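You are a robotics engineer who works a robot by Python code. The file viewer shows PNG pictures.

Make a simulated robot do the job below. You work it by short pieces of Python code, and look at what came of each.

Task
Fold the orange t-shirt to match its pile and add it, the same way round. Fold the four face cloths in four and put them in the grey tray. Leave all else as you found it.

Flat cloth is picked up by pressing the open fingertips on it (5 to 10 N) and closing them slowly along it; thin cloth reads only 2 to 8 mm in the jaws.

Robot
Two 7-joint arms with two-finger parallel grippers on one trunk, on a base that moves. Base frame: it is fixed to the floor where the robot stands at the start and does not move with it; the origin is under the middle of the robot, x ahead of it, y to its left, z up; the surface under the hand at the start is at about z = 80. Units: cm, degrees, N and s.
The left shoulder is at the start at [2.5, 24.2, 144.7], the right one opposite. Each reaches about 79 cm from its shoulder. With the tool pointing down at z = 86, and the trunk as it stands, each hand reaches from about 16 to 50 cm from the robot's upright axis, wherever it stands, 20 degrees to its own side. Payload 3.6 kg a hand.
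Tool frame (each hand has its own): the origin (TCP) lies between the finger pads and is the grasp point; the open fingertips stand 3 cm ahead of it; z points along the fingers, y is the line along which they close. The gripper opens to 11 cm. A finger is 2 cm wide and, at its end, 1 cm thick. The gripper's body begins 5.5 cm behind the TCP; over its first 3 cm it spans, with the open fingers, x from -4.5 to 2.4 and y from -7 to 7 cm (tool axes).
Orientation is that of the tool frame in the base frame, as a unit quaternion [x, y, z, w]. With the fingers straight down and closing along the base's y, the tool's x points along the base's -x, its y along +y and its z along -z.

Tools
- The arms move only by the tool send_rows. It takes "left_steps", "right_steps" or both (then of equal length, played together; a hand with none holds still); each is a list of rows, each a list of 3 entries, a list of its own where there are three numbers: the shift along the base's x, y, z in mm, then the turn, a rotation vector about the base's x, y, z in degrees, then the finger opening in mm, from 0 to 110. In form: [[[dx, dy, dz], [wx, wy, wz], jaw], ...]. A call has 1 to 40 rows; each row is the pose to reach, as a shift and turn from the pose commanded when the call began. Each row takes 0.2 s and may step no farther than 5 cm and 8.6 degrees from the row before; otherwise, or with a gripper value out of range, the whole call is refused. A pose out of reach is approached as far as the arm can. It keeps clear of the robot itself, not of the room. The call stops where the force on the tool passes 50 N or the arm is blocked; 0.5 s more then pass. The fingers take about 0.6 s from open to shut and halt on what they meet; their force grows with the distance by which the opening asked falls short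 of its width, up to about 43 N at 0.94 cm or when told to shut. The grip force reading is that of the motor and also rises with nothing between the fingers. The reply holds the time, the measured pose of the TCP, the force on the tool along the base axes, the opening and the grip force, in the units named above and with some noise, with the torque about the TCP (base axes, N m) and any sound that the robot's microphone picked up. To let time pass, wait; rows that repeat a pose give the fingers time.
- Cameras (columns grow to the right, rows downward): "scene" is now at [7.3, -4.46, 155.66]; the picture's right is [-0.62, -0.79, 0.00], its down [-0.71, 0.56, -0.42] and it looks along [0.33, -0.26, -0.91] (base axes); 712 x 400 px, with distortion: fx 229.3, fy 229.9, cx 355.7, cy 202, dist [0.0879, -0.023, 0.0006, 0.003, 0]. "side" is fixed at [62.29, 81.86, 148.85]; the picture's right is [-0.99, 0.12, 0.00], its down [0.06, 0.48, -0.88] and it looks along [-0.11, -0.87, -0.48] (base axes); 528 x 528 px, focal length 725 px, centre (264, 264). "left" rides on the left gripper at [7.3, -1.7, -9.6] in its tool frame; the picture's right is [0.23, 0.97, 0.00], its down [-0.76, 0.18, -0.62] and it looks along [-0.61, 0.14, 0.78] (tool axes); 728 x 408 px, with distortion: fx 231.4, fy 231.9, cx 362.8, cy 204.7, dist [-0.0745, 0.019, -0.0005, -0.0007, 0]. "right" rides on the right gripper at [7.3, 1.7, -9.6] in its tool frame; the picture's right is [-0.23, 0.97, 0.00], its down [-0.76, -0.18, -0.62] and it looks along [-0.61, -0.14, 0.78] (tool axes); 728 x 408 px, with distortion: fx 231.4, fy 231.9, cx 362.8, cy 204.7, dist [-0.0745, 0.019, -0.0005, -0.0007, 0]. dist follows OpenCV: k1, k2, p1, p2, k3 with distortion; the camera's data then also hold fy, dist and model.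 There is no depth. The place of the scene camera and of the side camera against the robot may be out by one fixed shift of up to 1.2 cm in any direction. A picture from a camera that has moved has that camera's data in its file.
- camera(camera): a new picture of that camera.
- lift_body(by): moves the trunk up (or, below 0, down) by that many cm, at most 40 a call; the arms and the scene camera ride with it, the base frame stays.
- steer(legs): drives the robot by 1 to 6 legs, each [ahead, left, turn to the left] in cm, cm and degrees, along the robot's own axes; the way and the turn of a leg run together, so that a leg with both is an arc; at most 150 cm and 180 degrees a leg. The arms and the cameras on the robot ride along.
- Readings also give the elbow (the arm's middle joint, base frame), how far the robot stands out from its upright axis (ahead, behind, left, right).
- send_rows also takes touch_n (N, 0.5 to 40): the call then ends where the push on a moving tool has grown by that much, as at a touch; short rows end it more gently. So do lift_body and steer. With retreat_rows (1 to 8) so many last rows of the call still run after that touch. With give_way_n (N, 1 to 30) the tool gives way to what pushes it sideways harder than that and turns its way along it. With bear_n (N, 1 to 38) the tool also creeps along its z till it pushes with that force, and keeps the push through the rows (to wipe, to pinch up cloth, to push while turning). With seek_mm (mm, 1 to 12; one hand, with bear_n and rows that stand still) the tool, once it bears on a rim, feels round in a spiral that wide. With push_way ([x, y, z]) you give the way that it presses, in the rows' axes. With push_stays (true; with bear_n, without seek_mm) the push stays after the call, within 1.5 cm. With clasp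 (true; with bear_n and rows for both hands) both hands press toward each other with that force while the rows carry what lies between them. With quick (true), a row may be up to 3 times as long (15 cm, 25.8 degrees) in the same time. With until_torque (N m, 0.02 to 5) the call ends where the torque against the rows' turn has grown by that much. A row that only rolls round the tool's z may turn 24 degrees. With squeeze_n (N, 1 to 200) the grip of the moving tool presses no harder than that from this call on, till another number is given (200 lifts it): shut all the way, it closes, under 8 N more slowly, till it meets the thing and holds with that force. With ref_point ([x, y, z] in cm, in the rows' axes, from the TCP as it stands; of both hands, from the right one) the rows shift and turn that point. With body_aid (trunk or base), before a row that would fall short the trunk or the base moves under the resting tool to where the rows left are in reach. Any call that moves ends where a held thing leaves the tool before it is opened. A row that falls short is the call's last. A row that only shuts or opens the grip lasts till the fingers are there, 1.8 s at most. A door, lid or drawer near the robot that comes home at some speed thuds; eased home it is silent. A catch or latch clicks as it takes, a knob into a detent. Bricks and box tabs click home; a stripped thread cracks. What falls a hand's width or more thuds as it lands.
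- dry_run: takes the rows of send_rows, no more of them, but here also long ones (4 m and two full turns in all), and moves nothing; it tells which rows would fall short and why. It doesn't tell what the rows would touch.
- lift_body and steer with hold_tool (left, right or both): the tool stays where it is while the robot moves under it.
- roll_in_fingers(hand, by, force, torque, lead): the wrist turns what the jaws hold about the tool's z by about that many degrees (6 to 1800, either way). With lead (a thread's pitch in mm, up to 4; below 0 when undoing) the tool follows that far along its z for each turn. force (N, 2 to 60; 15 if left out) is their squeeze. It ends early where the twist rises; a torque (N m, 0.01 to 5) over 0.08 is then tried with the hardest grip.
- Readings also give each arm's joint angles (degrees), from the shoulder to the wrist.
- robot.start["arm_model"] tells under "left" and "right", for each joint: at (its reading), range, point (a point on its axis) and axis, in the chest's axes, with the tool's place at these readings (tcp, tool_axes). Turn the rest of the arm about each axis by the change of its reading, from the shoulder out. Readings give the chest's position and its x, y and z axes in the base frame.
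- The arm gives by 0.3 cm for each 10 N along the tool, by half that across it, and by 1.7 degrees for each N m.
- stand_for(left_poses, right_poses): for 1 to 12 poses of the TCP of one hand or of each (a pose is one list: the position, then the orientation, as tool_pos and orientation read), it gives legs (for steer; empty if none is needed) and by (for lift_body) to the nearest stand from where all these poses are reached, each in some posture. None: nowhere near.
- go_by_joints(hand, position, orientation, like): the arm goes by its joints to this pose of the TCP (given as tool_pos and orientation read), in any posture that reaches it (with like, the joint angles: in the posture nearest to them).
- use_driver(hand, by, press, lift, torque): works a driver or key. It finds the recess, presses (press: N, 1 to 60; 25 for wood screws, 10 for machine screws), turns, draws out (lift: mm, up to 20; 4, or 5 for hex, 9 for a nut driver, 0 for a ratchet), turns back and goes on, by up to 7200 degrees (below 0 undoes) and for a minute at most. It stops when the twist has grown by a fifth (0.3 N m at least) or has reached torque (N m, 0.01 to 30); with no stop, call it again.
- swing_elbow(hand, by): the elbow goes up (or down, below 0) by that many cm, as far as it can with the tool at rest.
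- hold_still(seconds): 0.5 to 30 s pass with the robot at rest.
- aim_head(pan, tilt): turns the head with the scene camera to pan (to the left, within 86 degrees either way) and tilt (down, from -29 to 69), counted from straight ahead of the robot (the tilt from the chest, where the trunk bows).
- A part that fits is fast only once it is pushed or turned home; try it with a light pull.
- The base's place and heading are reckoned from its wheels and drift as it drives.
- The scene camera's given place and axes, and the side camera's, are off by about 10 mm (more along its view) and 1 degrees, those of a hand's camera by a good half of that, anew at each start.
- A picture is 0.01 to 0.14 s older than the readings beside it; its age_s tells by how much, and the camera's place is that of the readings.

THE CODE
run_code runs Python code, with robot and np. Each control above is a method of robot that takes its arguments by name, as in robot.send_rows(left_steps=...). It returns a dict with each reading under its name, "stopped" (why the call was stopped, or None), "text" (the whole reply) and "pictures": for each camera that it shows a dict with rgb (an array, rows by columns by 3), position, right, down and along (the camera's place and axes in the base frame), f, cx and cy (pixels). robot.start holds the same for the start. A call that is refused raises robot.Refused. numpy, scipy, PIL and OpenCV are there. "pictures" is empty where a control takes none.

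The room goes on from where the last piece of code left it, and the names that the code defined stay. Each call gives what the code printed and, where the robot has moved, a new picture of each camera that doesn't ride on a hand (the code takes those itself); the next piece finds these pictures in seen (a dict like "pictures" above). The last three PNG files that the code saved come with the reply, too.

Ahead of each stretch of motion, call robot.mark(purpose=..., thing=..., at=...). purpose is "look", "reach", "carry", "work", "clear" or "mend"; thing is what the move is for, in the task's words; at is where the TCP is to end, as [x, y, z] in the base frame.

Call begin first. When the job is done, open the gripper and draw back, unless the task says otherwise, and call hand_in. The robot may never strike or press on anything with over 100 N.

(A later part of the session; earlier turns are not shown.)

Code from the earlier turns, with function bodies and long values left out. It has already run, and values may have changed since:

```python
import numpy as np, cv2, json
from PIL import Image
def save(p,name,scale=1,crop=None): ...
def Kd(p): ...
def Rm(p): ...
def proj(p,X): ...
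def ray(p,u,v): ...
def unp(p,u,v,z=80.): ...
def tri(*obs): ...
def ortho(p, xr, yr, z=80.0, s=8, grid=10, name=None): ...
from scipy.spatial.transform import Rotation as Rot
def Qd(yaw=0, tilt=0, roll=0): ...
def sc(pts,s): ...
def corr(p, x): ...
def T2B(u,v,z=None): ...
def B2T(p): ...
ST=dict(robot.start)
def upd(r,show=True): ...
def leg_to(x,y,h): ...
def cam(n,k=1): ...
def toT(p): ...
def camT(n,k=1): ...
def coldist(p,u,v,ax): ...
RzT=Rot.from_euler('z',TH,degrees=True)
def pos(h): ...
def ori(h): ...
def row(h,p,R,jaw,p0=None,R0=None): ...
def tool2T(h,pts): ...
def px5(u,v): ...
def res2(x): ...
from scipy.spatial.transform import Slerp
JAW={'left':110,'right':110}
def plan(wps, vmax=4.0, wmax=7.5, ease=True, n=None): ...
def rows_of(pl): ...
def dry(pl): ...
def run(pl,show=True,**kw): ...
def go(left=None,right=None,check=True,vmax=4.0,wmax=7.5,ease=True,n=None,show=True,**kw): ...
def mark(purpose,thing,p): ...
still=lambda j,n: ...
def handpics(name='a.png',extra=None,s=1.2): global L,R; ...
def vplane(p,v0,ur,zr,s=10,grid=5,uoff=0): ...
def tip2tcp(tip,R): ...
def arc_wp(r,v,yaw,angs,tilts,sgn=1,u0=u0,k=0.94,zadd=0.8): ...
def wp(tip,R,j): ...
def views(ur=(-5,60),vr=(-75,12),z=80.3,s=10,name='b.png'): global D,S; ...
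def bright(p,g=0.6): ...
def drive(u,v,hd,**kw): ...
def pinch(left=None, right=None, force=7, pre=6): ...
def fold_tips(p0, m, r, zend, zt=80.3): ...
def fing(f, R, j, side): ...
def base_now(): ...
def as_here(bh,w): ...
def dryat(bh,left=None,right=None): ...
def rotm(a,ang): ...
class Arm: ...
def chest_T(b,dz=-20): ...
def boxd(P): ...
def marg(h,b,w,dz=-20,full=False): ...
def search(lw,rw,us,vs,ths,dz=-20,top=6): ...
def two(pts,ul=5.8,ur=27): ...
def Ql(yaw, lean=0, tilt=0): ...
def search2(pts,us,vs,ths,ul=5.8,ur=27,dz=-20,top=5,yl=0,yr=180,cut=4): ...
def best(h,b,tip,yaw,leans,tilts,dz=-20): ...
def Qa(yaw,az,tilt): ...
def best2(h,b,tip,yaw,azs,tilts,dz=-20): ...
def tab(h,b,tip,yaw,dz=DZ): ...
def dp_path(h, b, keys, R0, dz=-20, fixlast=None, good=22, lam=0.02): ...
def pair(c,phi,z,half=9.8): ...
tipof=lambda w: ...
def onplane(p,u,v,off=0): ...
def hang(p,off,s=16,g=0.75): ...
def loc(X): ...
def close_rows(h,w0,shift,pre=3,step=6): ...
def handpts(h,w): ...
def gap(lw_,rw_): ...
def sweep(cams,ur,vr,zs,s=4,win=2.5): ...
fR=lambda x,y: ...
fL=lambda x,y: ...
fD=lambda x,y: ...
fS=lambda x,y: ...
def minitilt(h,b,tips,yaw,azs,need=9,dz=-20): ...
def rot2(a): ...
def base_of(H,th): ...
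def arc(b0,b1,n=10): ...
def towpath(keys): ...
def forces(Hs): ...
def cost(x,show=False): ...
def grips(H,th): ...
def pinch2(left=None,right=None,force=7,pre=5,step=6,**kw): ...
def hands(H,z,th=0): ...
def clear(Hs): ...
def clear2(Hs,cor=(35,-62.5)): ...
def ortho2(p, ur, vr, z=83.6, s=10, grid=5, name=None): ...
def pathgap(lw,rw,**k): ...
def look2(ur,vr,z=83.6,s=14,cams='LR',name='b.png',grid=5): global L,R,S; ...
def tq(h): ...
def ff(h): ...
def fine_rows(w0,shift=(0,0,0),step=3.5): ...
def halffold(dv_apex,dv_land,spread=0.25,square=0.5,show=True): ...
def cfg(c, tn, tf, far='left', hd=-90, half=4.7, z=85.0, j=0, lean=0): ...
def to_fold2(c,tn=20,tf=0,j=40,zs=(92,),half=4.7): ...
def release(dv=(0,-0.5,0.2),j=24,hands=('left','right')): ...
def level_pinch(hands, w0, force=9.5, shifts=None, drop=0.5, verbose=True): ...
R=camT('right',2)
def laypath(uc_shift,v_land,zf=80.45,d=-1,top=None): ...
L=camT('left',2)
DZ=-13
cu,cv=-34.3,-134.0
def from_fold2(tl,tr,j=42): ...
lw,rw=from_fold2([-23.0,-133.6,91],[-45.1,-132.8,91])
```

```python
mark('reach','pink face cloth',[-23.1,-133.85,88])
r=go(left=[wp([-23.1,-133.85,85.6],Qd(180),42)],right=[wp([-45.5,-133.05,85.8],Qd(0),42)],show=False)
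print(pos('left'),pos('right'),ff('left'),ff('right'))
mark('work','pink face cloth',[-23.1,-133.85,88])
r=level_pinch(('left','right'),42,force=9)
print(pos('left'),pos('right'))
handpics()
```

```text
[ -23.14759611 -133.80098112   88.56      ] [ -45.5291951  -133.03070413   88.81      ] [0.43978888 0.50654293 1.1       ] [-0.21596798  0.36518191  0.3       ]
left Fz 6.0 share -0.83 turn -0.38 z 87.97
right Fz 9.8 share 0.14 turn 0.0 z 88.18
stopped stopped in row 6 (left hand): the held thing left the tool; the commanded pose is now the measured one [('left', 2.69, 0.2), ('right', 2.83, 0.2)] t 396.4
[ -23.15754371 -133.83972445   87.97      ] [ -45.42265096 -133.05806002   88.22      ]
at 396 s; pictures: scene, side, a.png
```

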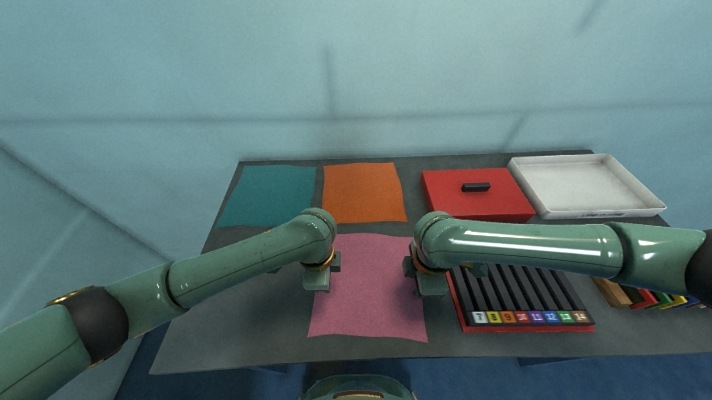

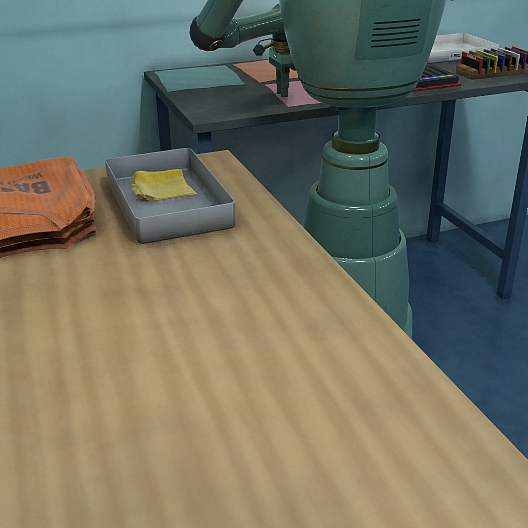

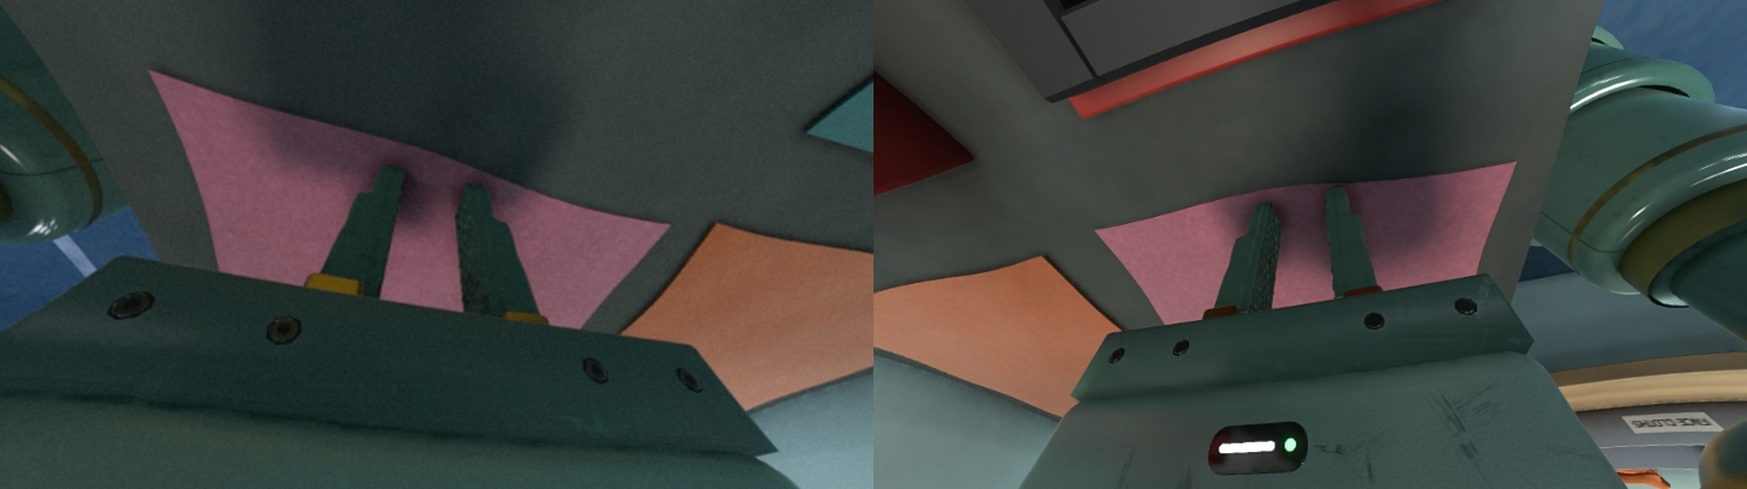

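```python
JAW['left']=27;JAW['right']=28
print(ff('left'),ff('right'))
look2((-52,-16),(-152,-116),z=85,s=16,cams='LRS')
Image.fromarray(np.hstack([L['rgb'][80:280,240:480],R['rgb'][80:280,240:480]])).resize((1680,700),Image.LANCZOS).save('a.png')
```

```text
[0.3455482  0.94371417 2.6       ] [-0.91622754  0.85470877  2.        ]
at 396 s; pictures: b.png, a.png
```

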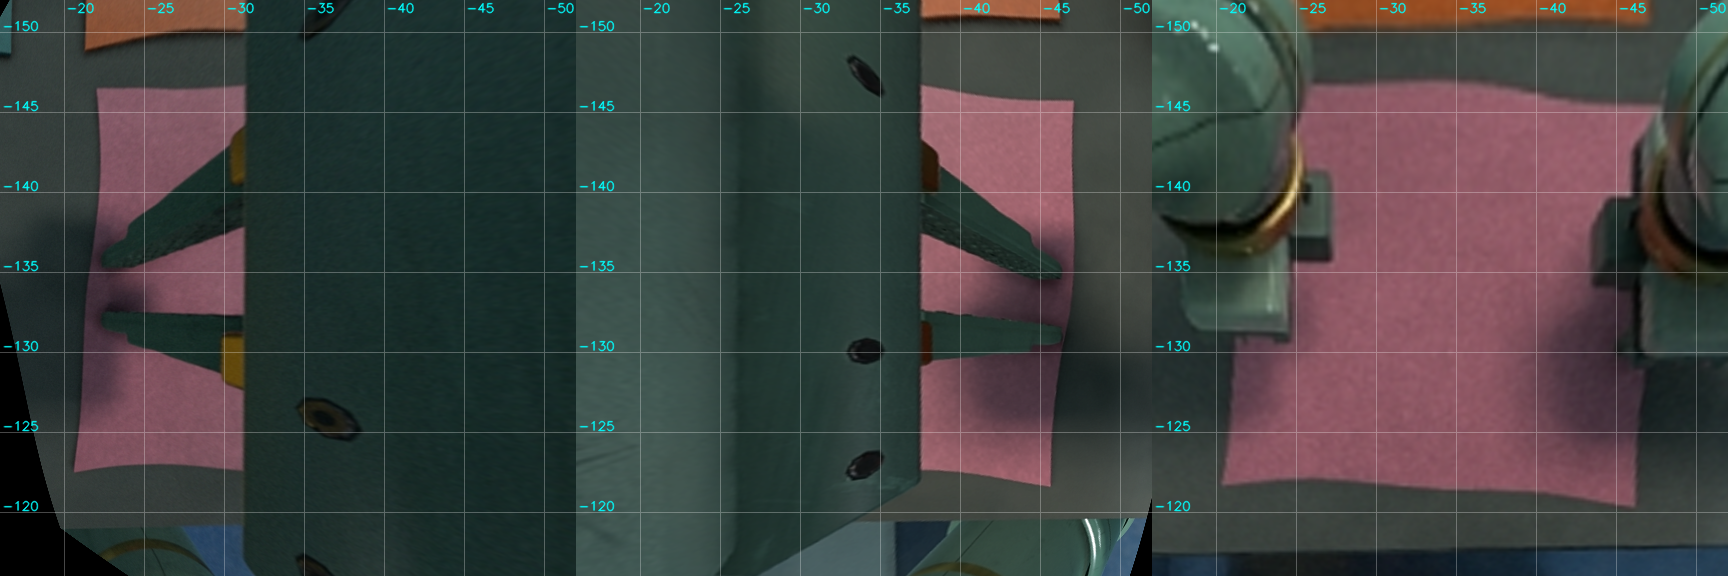

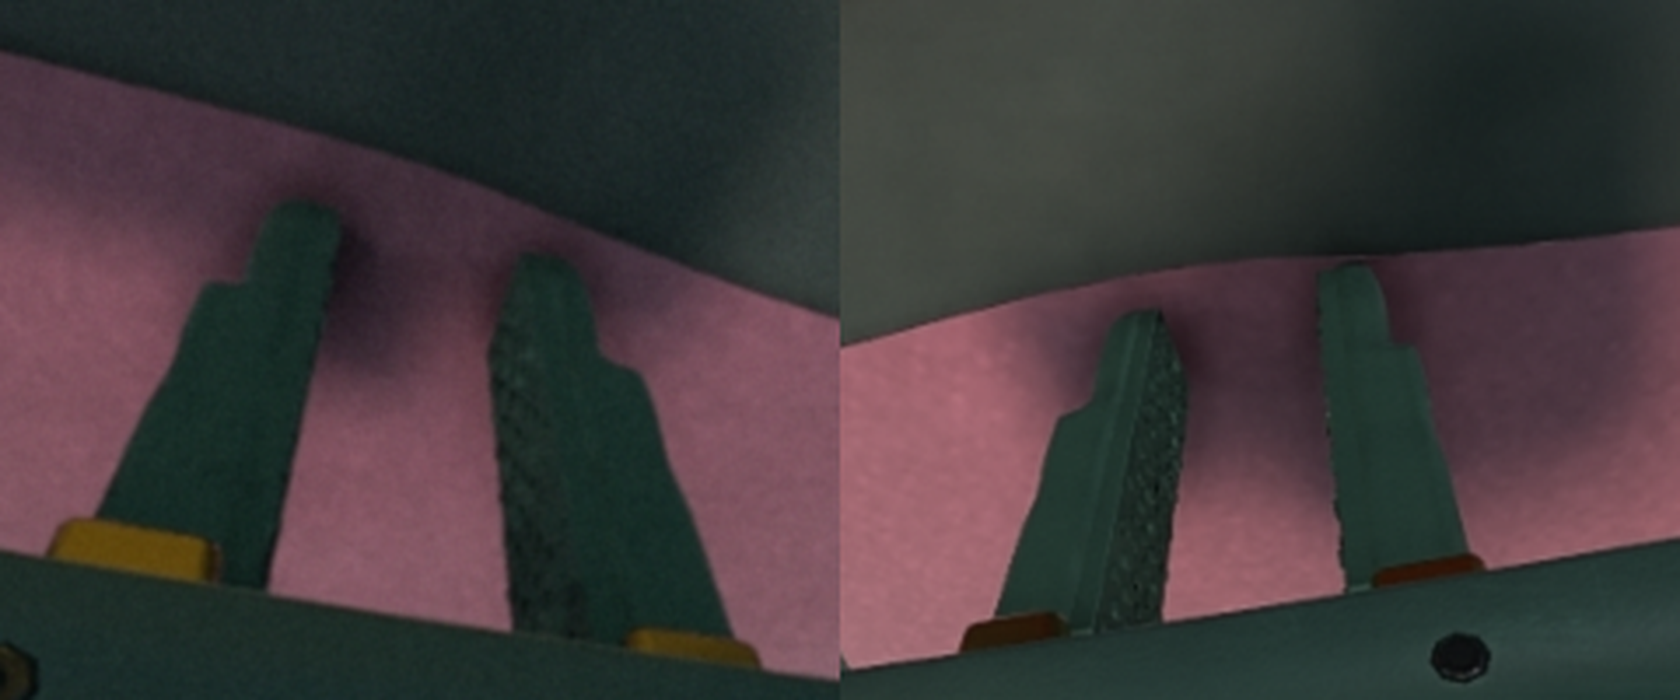

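```python
def finish_pinch(hands,force=9):
    rows={}
    w0=max(ST[h+'_grip_width'] for h in hands)*10
    for h in hands:
        w=ST[h+'_grip_width']*10
        rr=fine_rows(w0)
        rows[h+'_steps']=[[[0,0,-0.5],[0,0,0],float(w)]]*4+[[[a[0],a[1],-0.5],b,float(min(j,w))] for a,b,j in rr]
    r=upd(robot.send_rows(**rows,bear_n=force,push_way=[0,0,-1]),False)
    for h in hands: JAW[h]=0
    print('stopped',r.get('stopped'),[(h,ST[h+'_grip_width'],ST[h+'_grip_force']) for h in hands],'t',ST['time_s'])
    return r
r=finish_pinch(('left','right'))
print(pos('left'),pos('right'),ff('left'),ff('right'))
look2((-52,-16),(-152,-116),z=85,s=16,cams='LRS')
Image.fromarray(np.hstack([L['rgb'][80:280,240:480],R['rgb'][80:280,240:480]])).resize((1680,700),Image.LANCZOS).save('a.png')
```

```text
stopped None [('left', 0.81, 18.6), ('right', 0.28, 5.5)] t 403.9
[ -23.27403545 -133.85111189   87.99      ] [ -45.26519075 -133.08816457   88.21      ] [-3.02747679  0.67408033  8.7       ] [ 0.95156709  0.89135856 10.2       ]
at 404 s; pictures: scene, side, b.png, a.png
```

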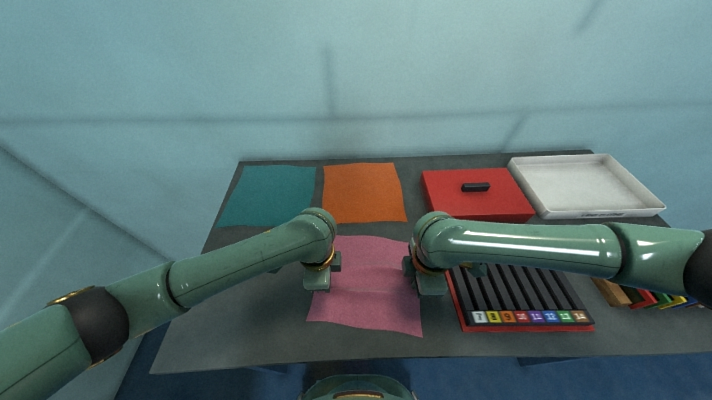

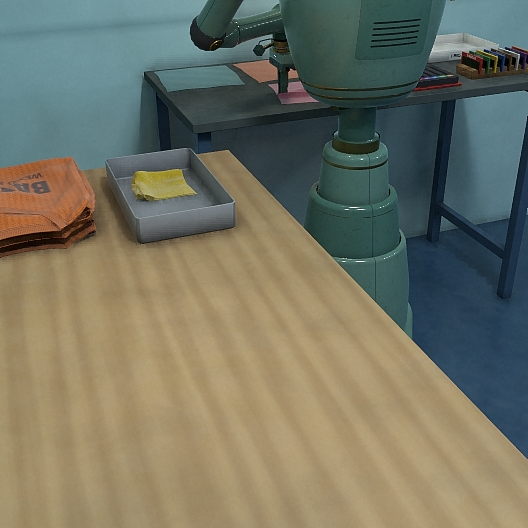

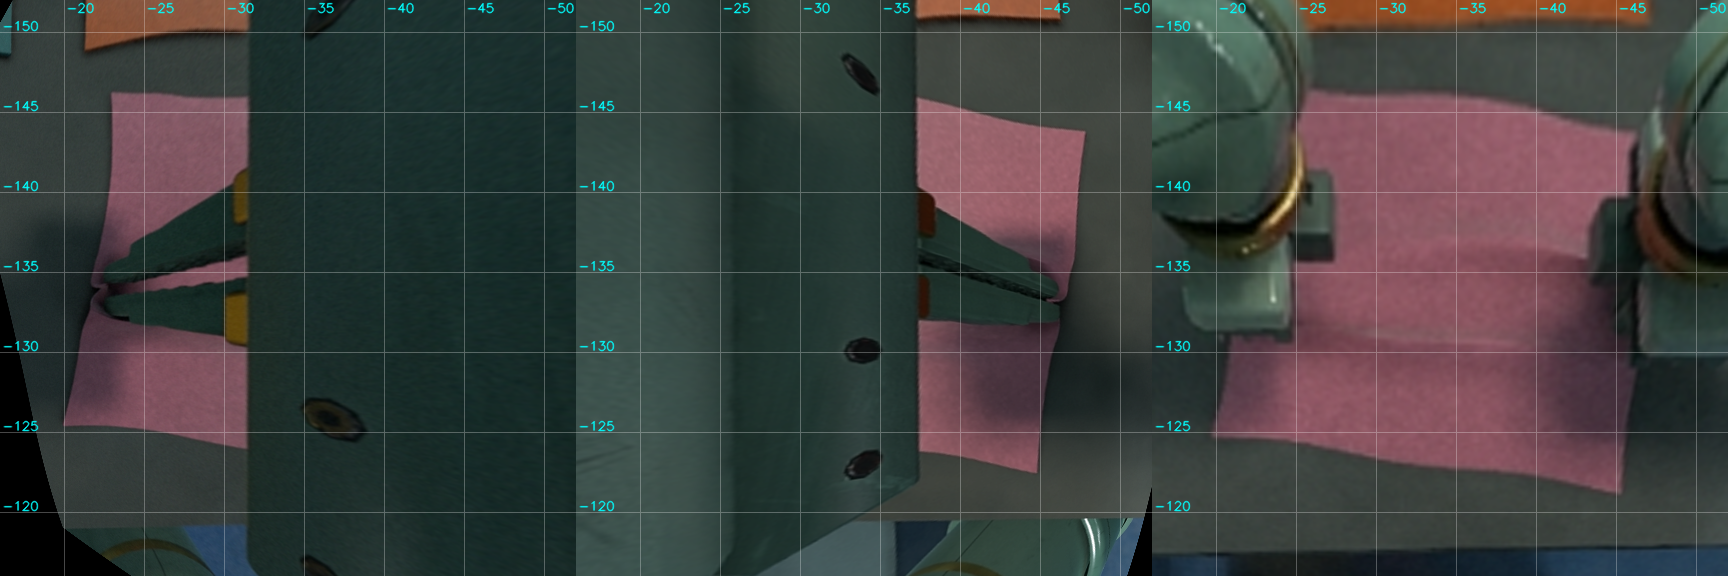

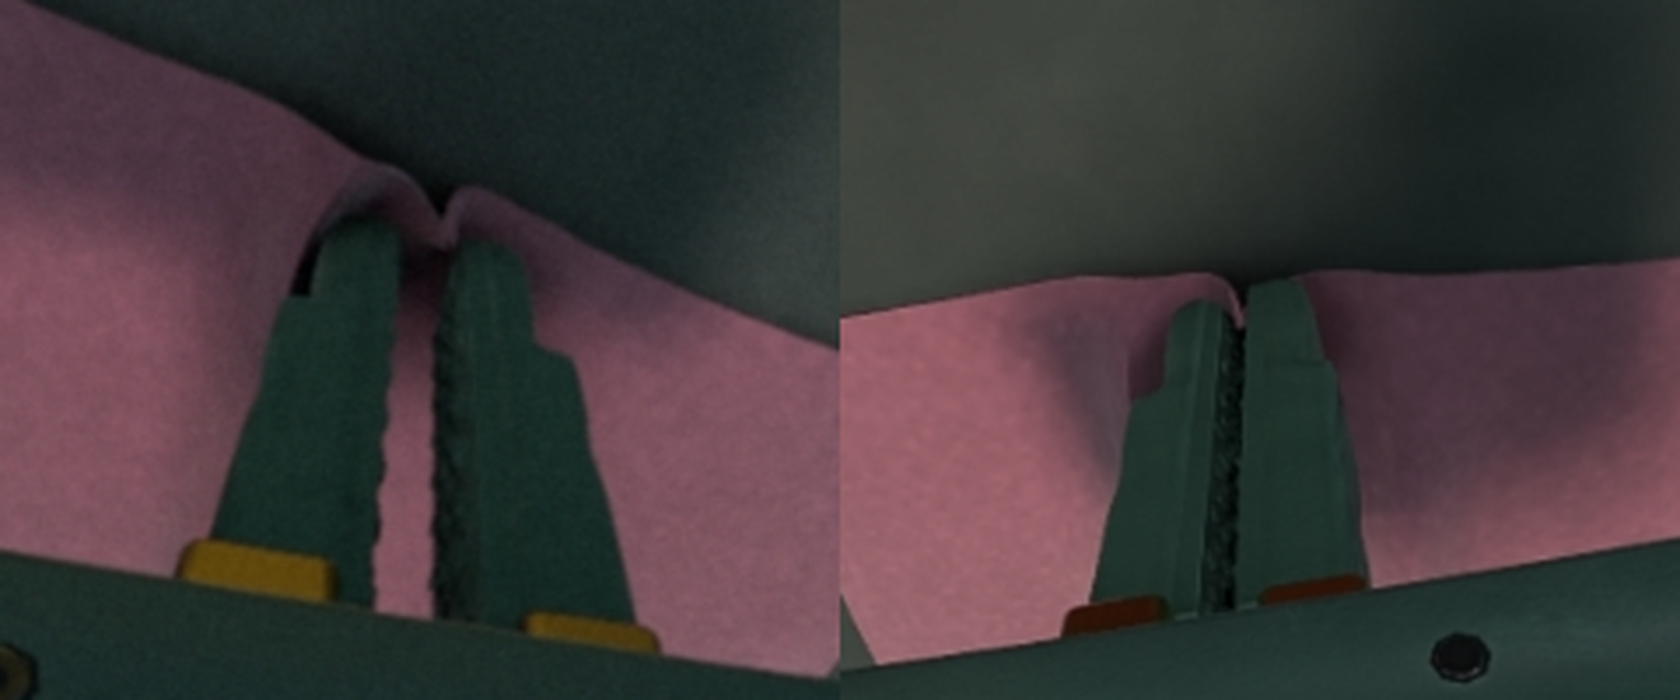

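```python
lw,rw=halffold(3.0,-9.8,spread=0.1)
print([np.round(tipof(w),1) for w in lw]); print([np.round(tipof(w),1) for w in rw])
mark('work','pink face cloth',lw[-1][0])
r=go(left=lw,right=rw,vmax=3.0)
look2((-52,-16),(-152,-116),z=85.3,s=16,cams='LRS')
handpics()
```

```text
[array([ -23.2, -132.9,   90. ]), array([ -23.2, -131. ,   95.5]), array([ -23.2, -131.4,   97.2]), array([ -23.2, -134.5,   95. ]), array([ -23.2, -139. ,   90.5]), array([ -23.2, -143.5,   86. ])]
[array([ -45.3, -132.3,   90.2]), array([ -45.4, -130.5,   95.7]), array([ -45.4, -131.1,   97.4]), array([ -45.4, -134.1,   95.2]), array([ -45.4, -138.6,   90.7]), array([ -45.4, -143.1,   86.2])]
t 404.9 stopped stopped in row 4 (left hand): the held thing left the tool; the commanded pose is now the measured one
  left T [ -23.02 -132.25   94.25] F [0.0, 0.7, 1.1] w 0.0 g 33.2 elb [   4.3 -123.3  110.3] q [44.6, 25.5, -71.5, 112.7, 91.3, -124.6, 29.9]
  right T [ -45.47 -131.63   94.46] F [-0.5, 0.4, 0.1] w 0.25 g 4.6 elb [ -73.1 -124.9  118.8] q [63.3, 40.6, -92.9, 119.5, 89.5, -98.9, 21.7]
  base [18.05, -97.45, -75.7] [-30.5 -98.9] chest [18.3, -99.66, 131.81] [0.2434, -0.9683, -0.0557] out [39.0, 32.0, 42.0, 48.0]
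   {"left joints allow a turn about the tool's z of": [200.0, -140.0], "right joints allow a turn about the tool's z of": [150.0, -190.0], 'stopped in row 4 (left hand)': 'the held thing left the tool; the commanded pose is now the measured one'}
at 405 s; pictures: scene, side, b.png, a.png
```

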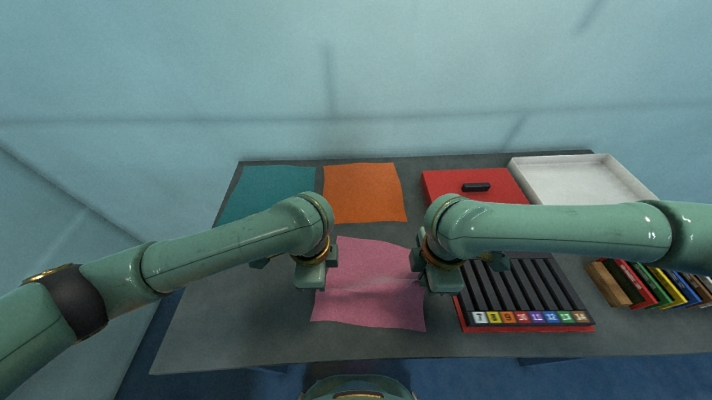

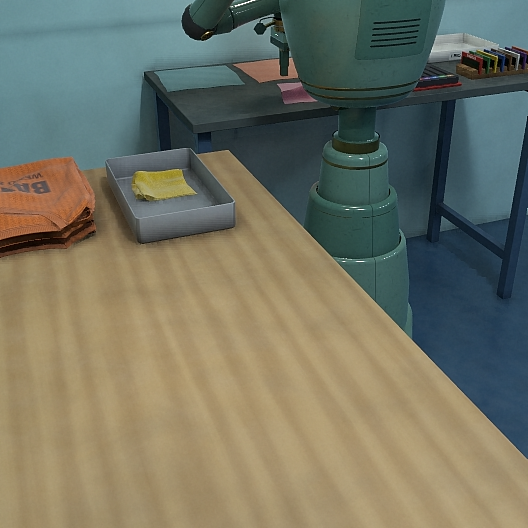

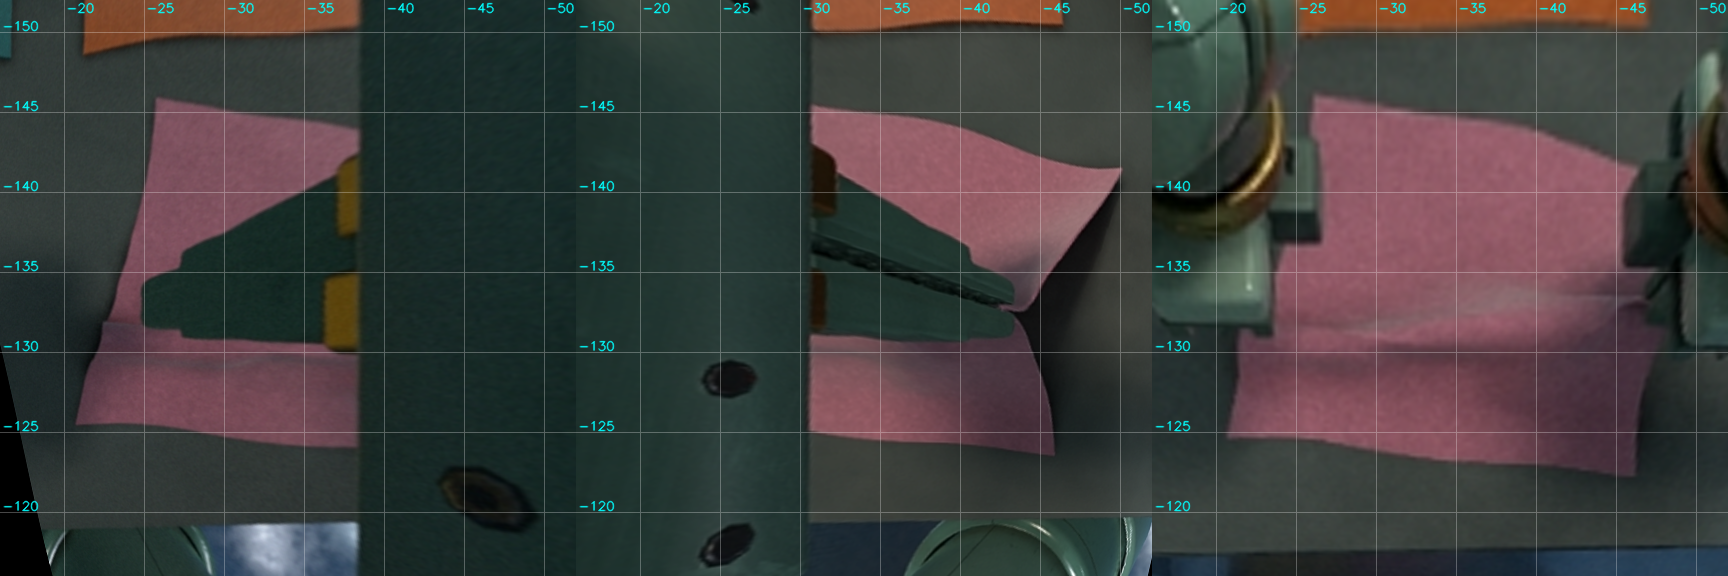

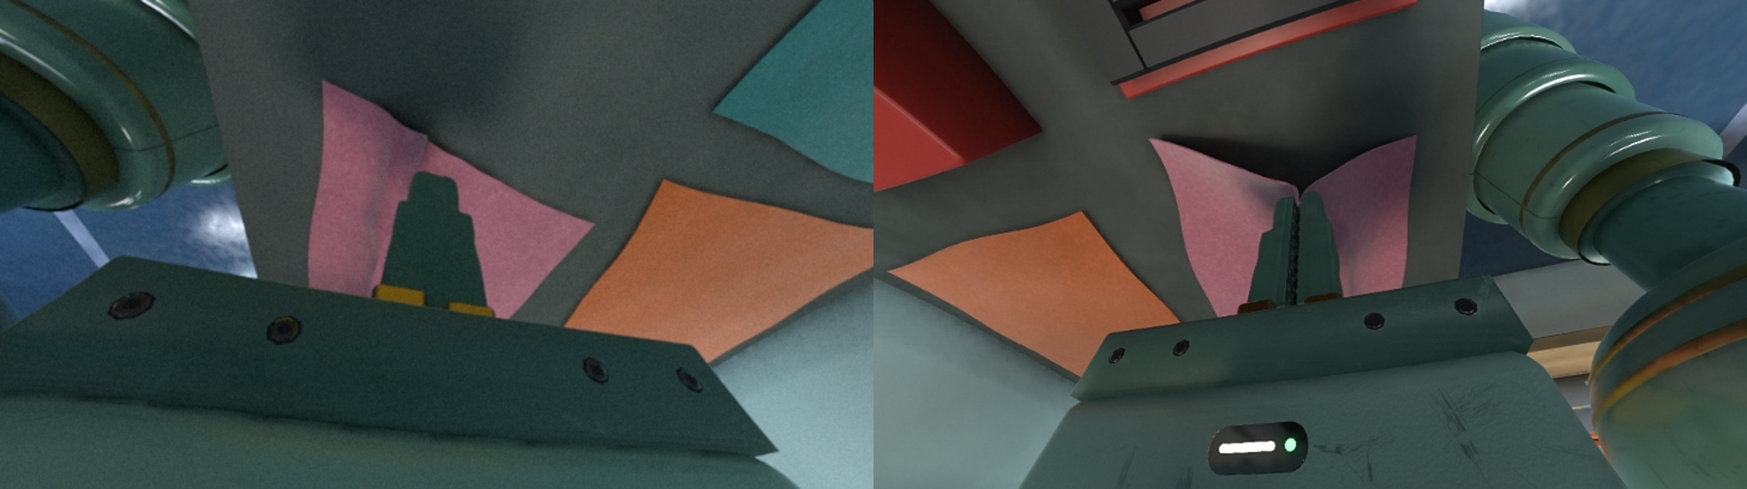

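```python
L=camT('left',3);R=camT('right',3);S=camT('scene',3)
a=Image.fromarray(L['rgb'][50:280,240:520]).resize((1120,920),Image.LANCZOS)
b=Image.fromarray(S['rgb'][225:345,295:440]).resize((1112,920),Image.LANCZOS)
Image.fromarray(np.hstack([np.array(a),np.array(b)])).save('a.png')
```

```text
at 405 s; pictures: none, as the robot has not moved
```

View a.png

```text
The path a.png is not an absolute path, it should start with `/`. Maybe you meant /a.png?
```

```python
import os; print(os.getcwd())
Image.fromarray(np.hstack([np.array(a),np.array(b)])).resize((1674,690)).save('c.png')
```

```text
/workdir/runs/start0
at 405 s; pictures: c.png
```

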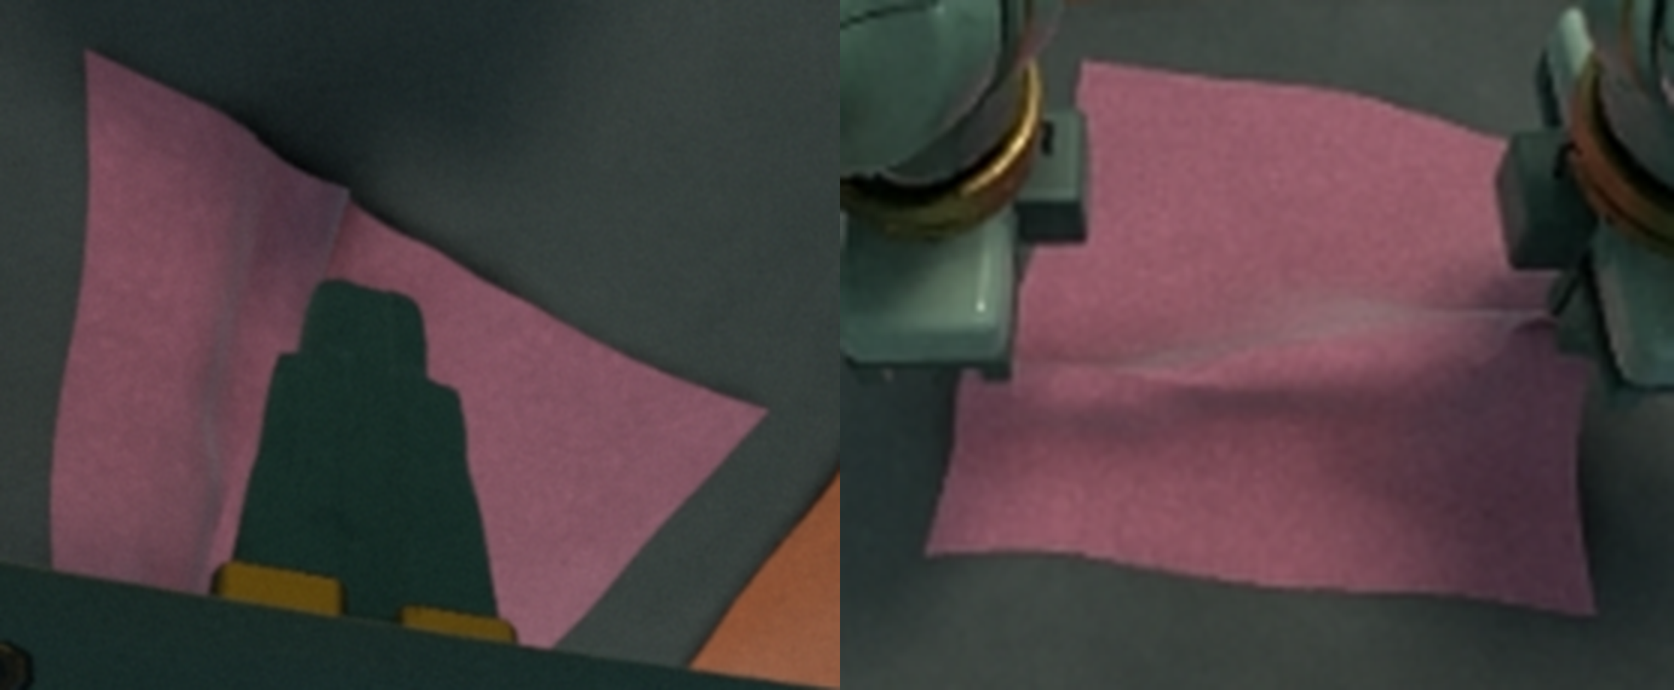

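```python
mark('mend','pink face cloth',[-24.3,-130.7,88])
r=go(left=[wp([-24.0,-131.2,88.5],Qd(172),58),wp([-24.2,-130.7,85.5],Qd(172),59)],right=[wp([-45.5,-132.3,89],Qd(0),0),wp([-45.5,-132.8,87.2],Qd(0),0)],show=False)
print(pos('left'),pos('right'),ST['right_grip_width'])
z0=[0,0,0]
rows=[[[0,0,-3],z0,59.0]]+[[[0,0,-5],z0,59.0]]*2
for i,j in enumerate(np.linspace(66,103,6)):
    d=RzT.apply([0.15*(i+1)/6,0.9*(i+1)/6,-0.5])*10
    rows.append([[float(a) for a in d],z0,float(j)])
rows.append(rows[-1])
r=upd(robot.send_rows(left_steps=rows,bear_n=5,push_way=[0,0,-1]))
JAW['left']=103
look2((-52,-16),(-152,-116),z=85.1,s=16,cams='LRS')
handpics()
```

```text
[ -24.19994968 -130.70190837   88.51      ] [ -45.51322666 -132.80766824   90.16      ] 0.25
t 408.5 stopped None
  left T [ -24.1  -129.93   87.99] F [0.7, -2.2, 4.9] w 10.28 g 0.1 elb [   3.2 -120.4  107.4] q [36.8, 23.5, -73.9, 107.0, 77.0, -115.1, 14.5]
  right T [ -45.51 -132.81   90.17] F [-0.4, 0.0, 0.2] w 0.25 g 4.3 elb [ -72.1 -124.4  116.7] q [58.6, 38.5, -93.1, 111.9, 83.0, -93.6, 15.6]
  base [18.05, -97.45, -75.7] [-30.5 -98.9] chest [18.29, -99.74, 131.8] [0.2434, -0.9683, -0.0562] out [39.0, 32.0, 40.0, 47.0]
   {"left joints allow a turn about the tool's z of": [190.0, -180.0]}
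at 409 s; pictures: scene, side, b.png, a.png
```

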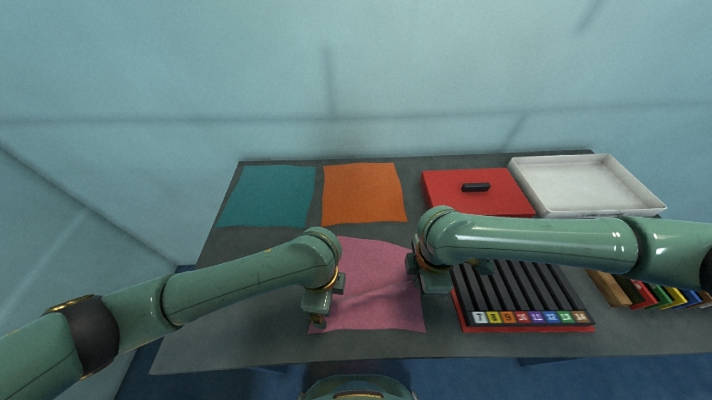

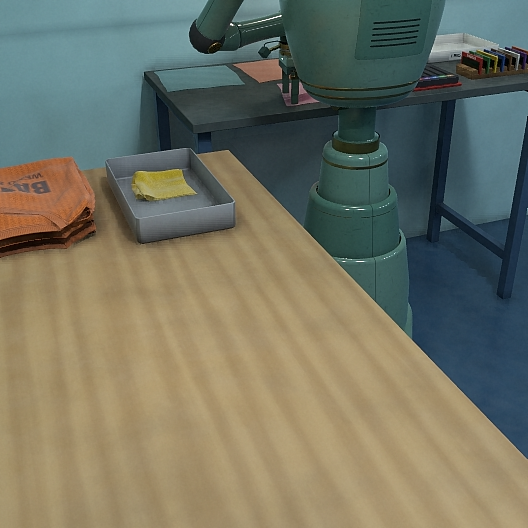

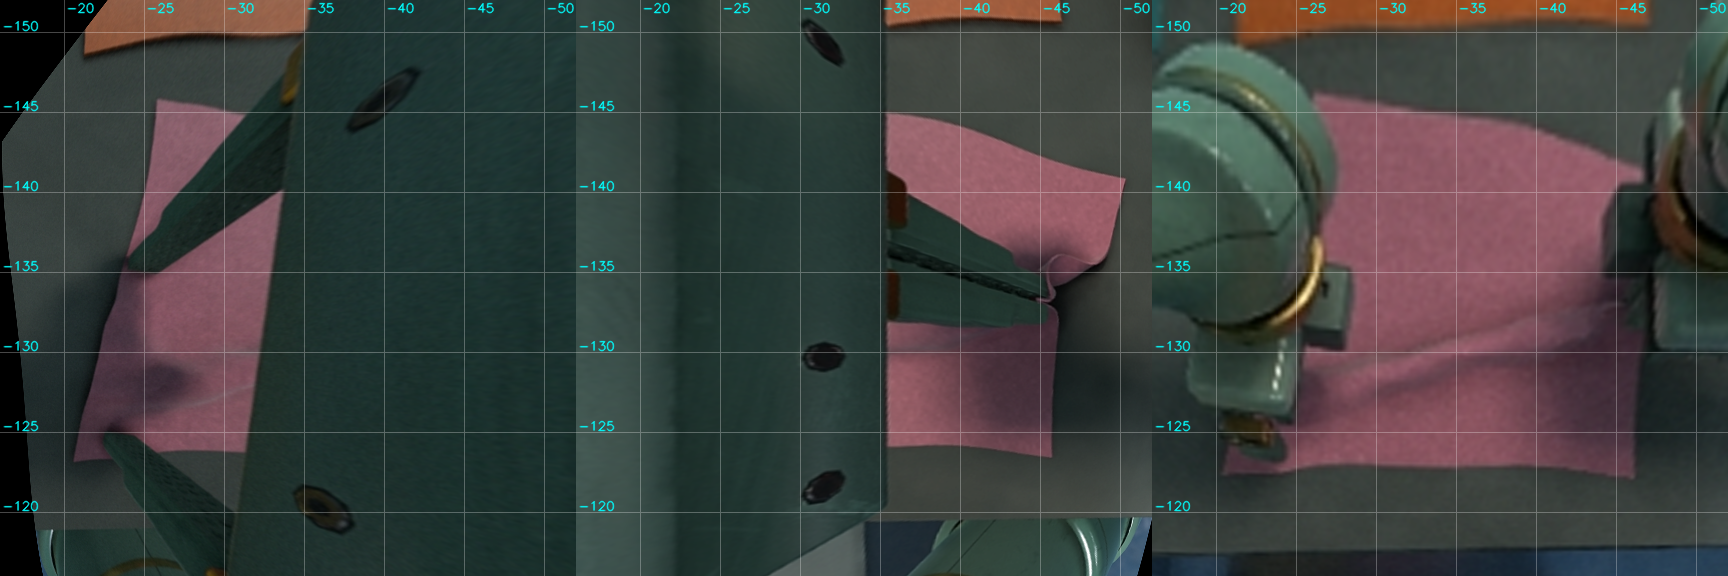

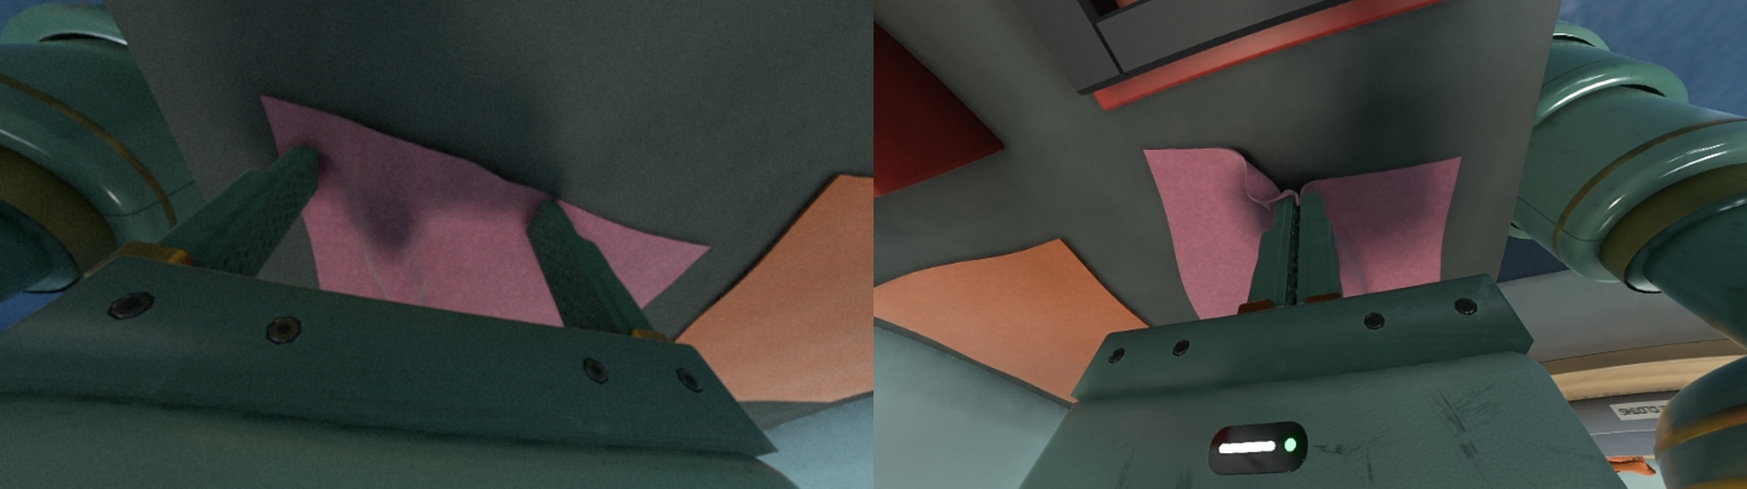

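```python
rows=[]
for f in (0.3,0.65,1,1):
    d=RzT.apply([0.4*f,1.9*f,0])*10
    rows.append([[float(a) for a in d],z0,103.0])
r=upd(robot.send_rows(left_steps=rows,bear_n=4,push_way=[0,0,-1]),False)
p=pos('left')
r=go(left=[(p+[0,-0.2,1.5],ori('left'),103),wp([-24.3,-131.5,87.5],Qd(171),66),wp([-24.6,-133.0,87.0],Qd(170),44)],show=True)
look2((-52,-16),(-152,-116),z=85.1,s=16,cams='LRS')
handpics()
```

```text
t 410.7 stopped None
  left T [ -24.55 -132.9    89.87] F [0.0, 1.0, 1.1] w 4.39 g 0.2 elb [   2.4 -122.3  108.6] q [41.1, 22.0, -72.5, 104.2, 81.6, -116.7, 11.7]
  right T [ -45.5  -132.79   90.18] F [-0.5, 0.3, 0.2] w 0.25 g 4.6 elb [ -72.1 -124.4  116.7] q [58.6, 38.5, -93.1, 111.9, 83.0, -93.7, 15.6]
  base [18.05, -97.45, -75.7] [-30.5 -98.9] chest [18.3, -99.71, 131.8] [0.2434, -0.9683, -0.056] out [40.0, 32.0, 40.0, 47.0]
   {"left joints allow a turn about the tool's z of": [180.0, -180.0]}
at 411 s; pictures: scene, side, b.png, a.png
```

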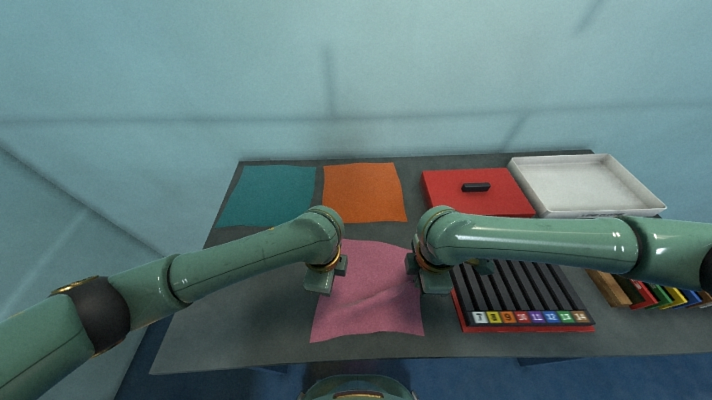

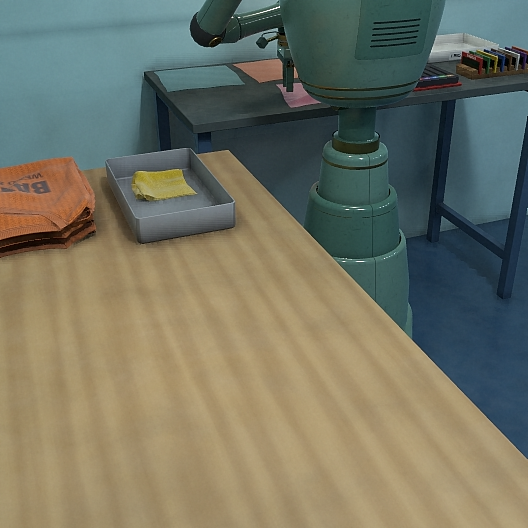

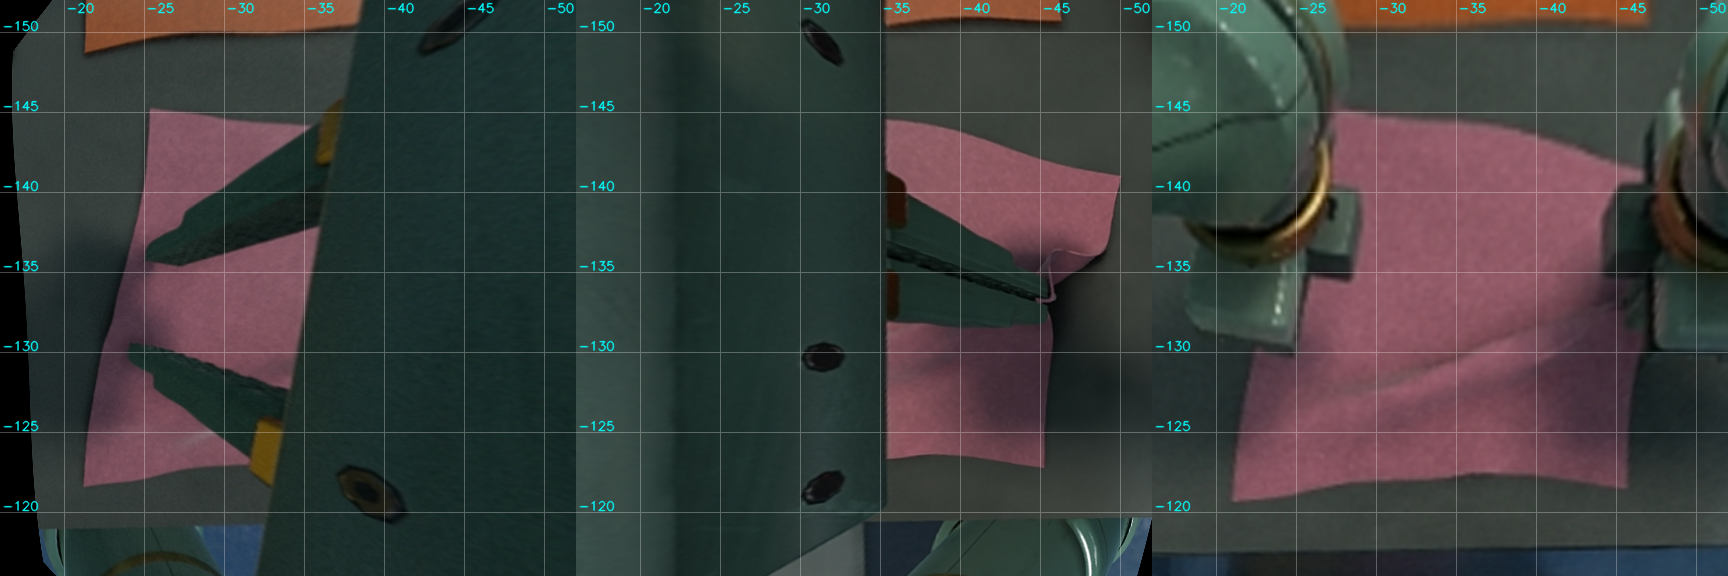

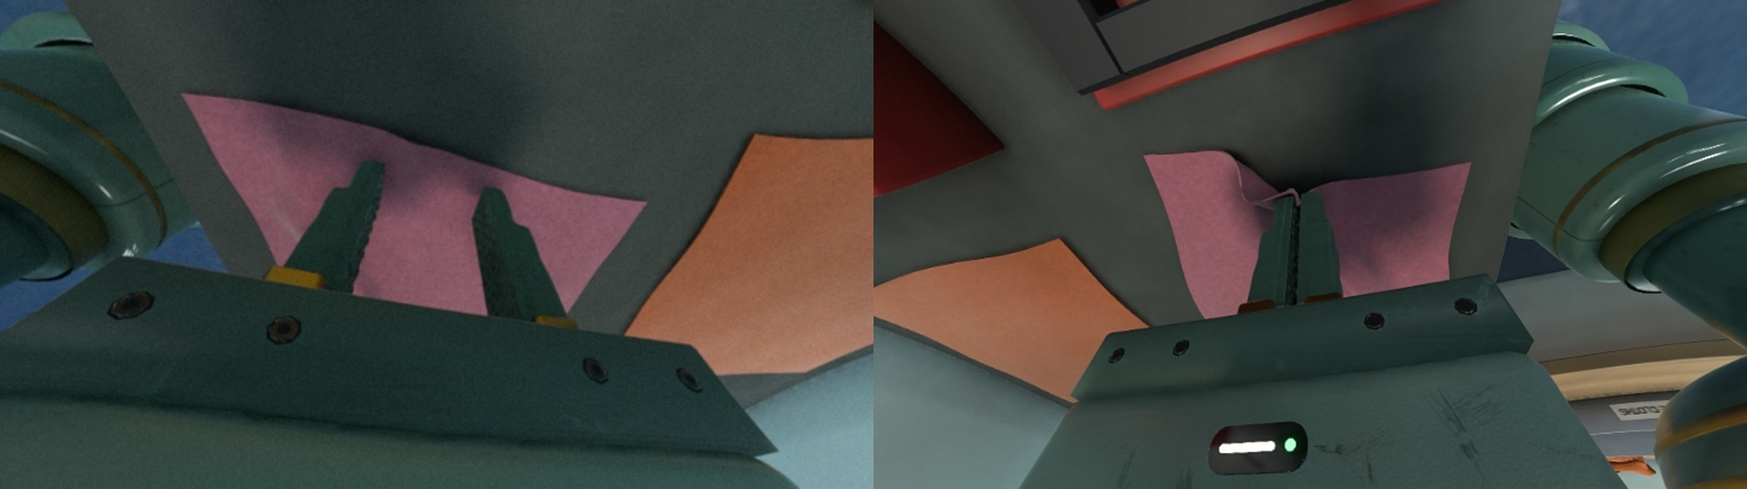

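```python
def rolled(R_,deg):
    y=R_.apply([0,1,0]); ax=np.cross(y,[0,0,1.]); ax/=np.linalg.norm(ax)
    return Rot.from_rotvec(ax*np.radians(deg))*R_
def share(h,f0,t0_,w0):
    F=ff(h)-f0; M=tq(h)-t0_; R_=ori(h); y=R_.apply([0,1,0]); ax=np.cross(y,[0,0,1.]); ax/=np.linalg.norm(ax)
    Mt=M-np.cross(R_.apply([0,0,0.03]),F)
    return F[2],float(Mt@ax)/max(F[2],1)*100/(w0/20+0.5)
mark('mend','pink face cloth',[-24.7,-132.1,88])
r=go(left=[wp([-24.7,-132.1,85.55],rolled(Qd(171),-0.4),46)],show=False)
F0={'left':ff('left')};T0={'left':tq('left')}
r=upd(robot.send_rows(left_steps=[[[0,0,-3],z0,46.0]]+[[[0,0,-5],z0,46.0]]*5,bear_n=9,push_way=[0,0,-1],push_stays=True),False)
print(share('left',F0['left'],T0['left'],46),pos('left'))
look2((-52,-16),(-152,-116),z=85.1,s=16,cams='LRS')
handpics()
```

```text
(np.float64(7.6000000000000005), np.float64(-0.33776082459368834)) [ -24.77638698 -132.10255823   87.95      ]
at 413 s; pictures: scene, side, b.png, a.png
```

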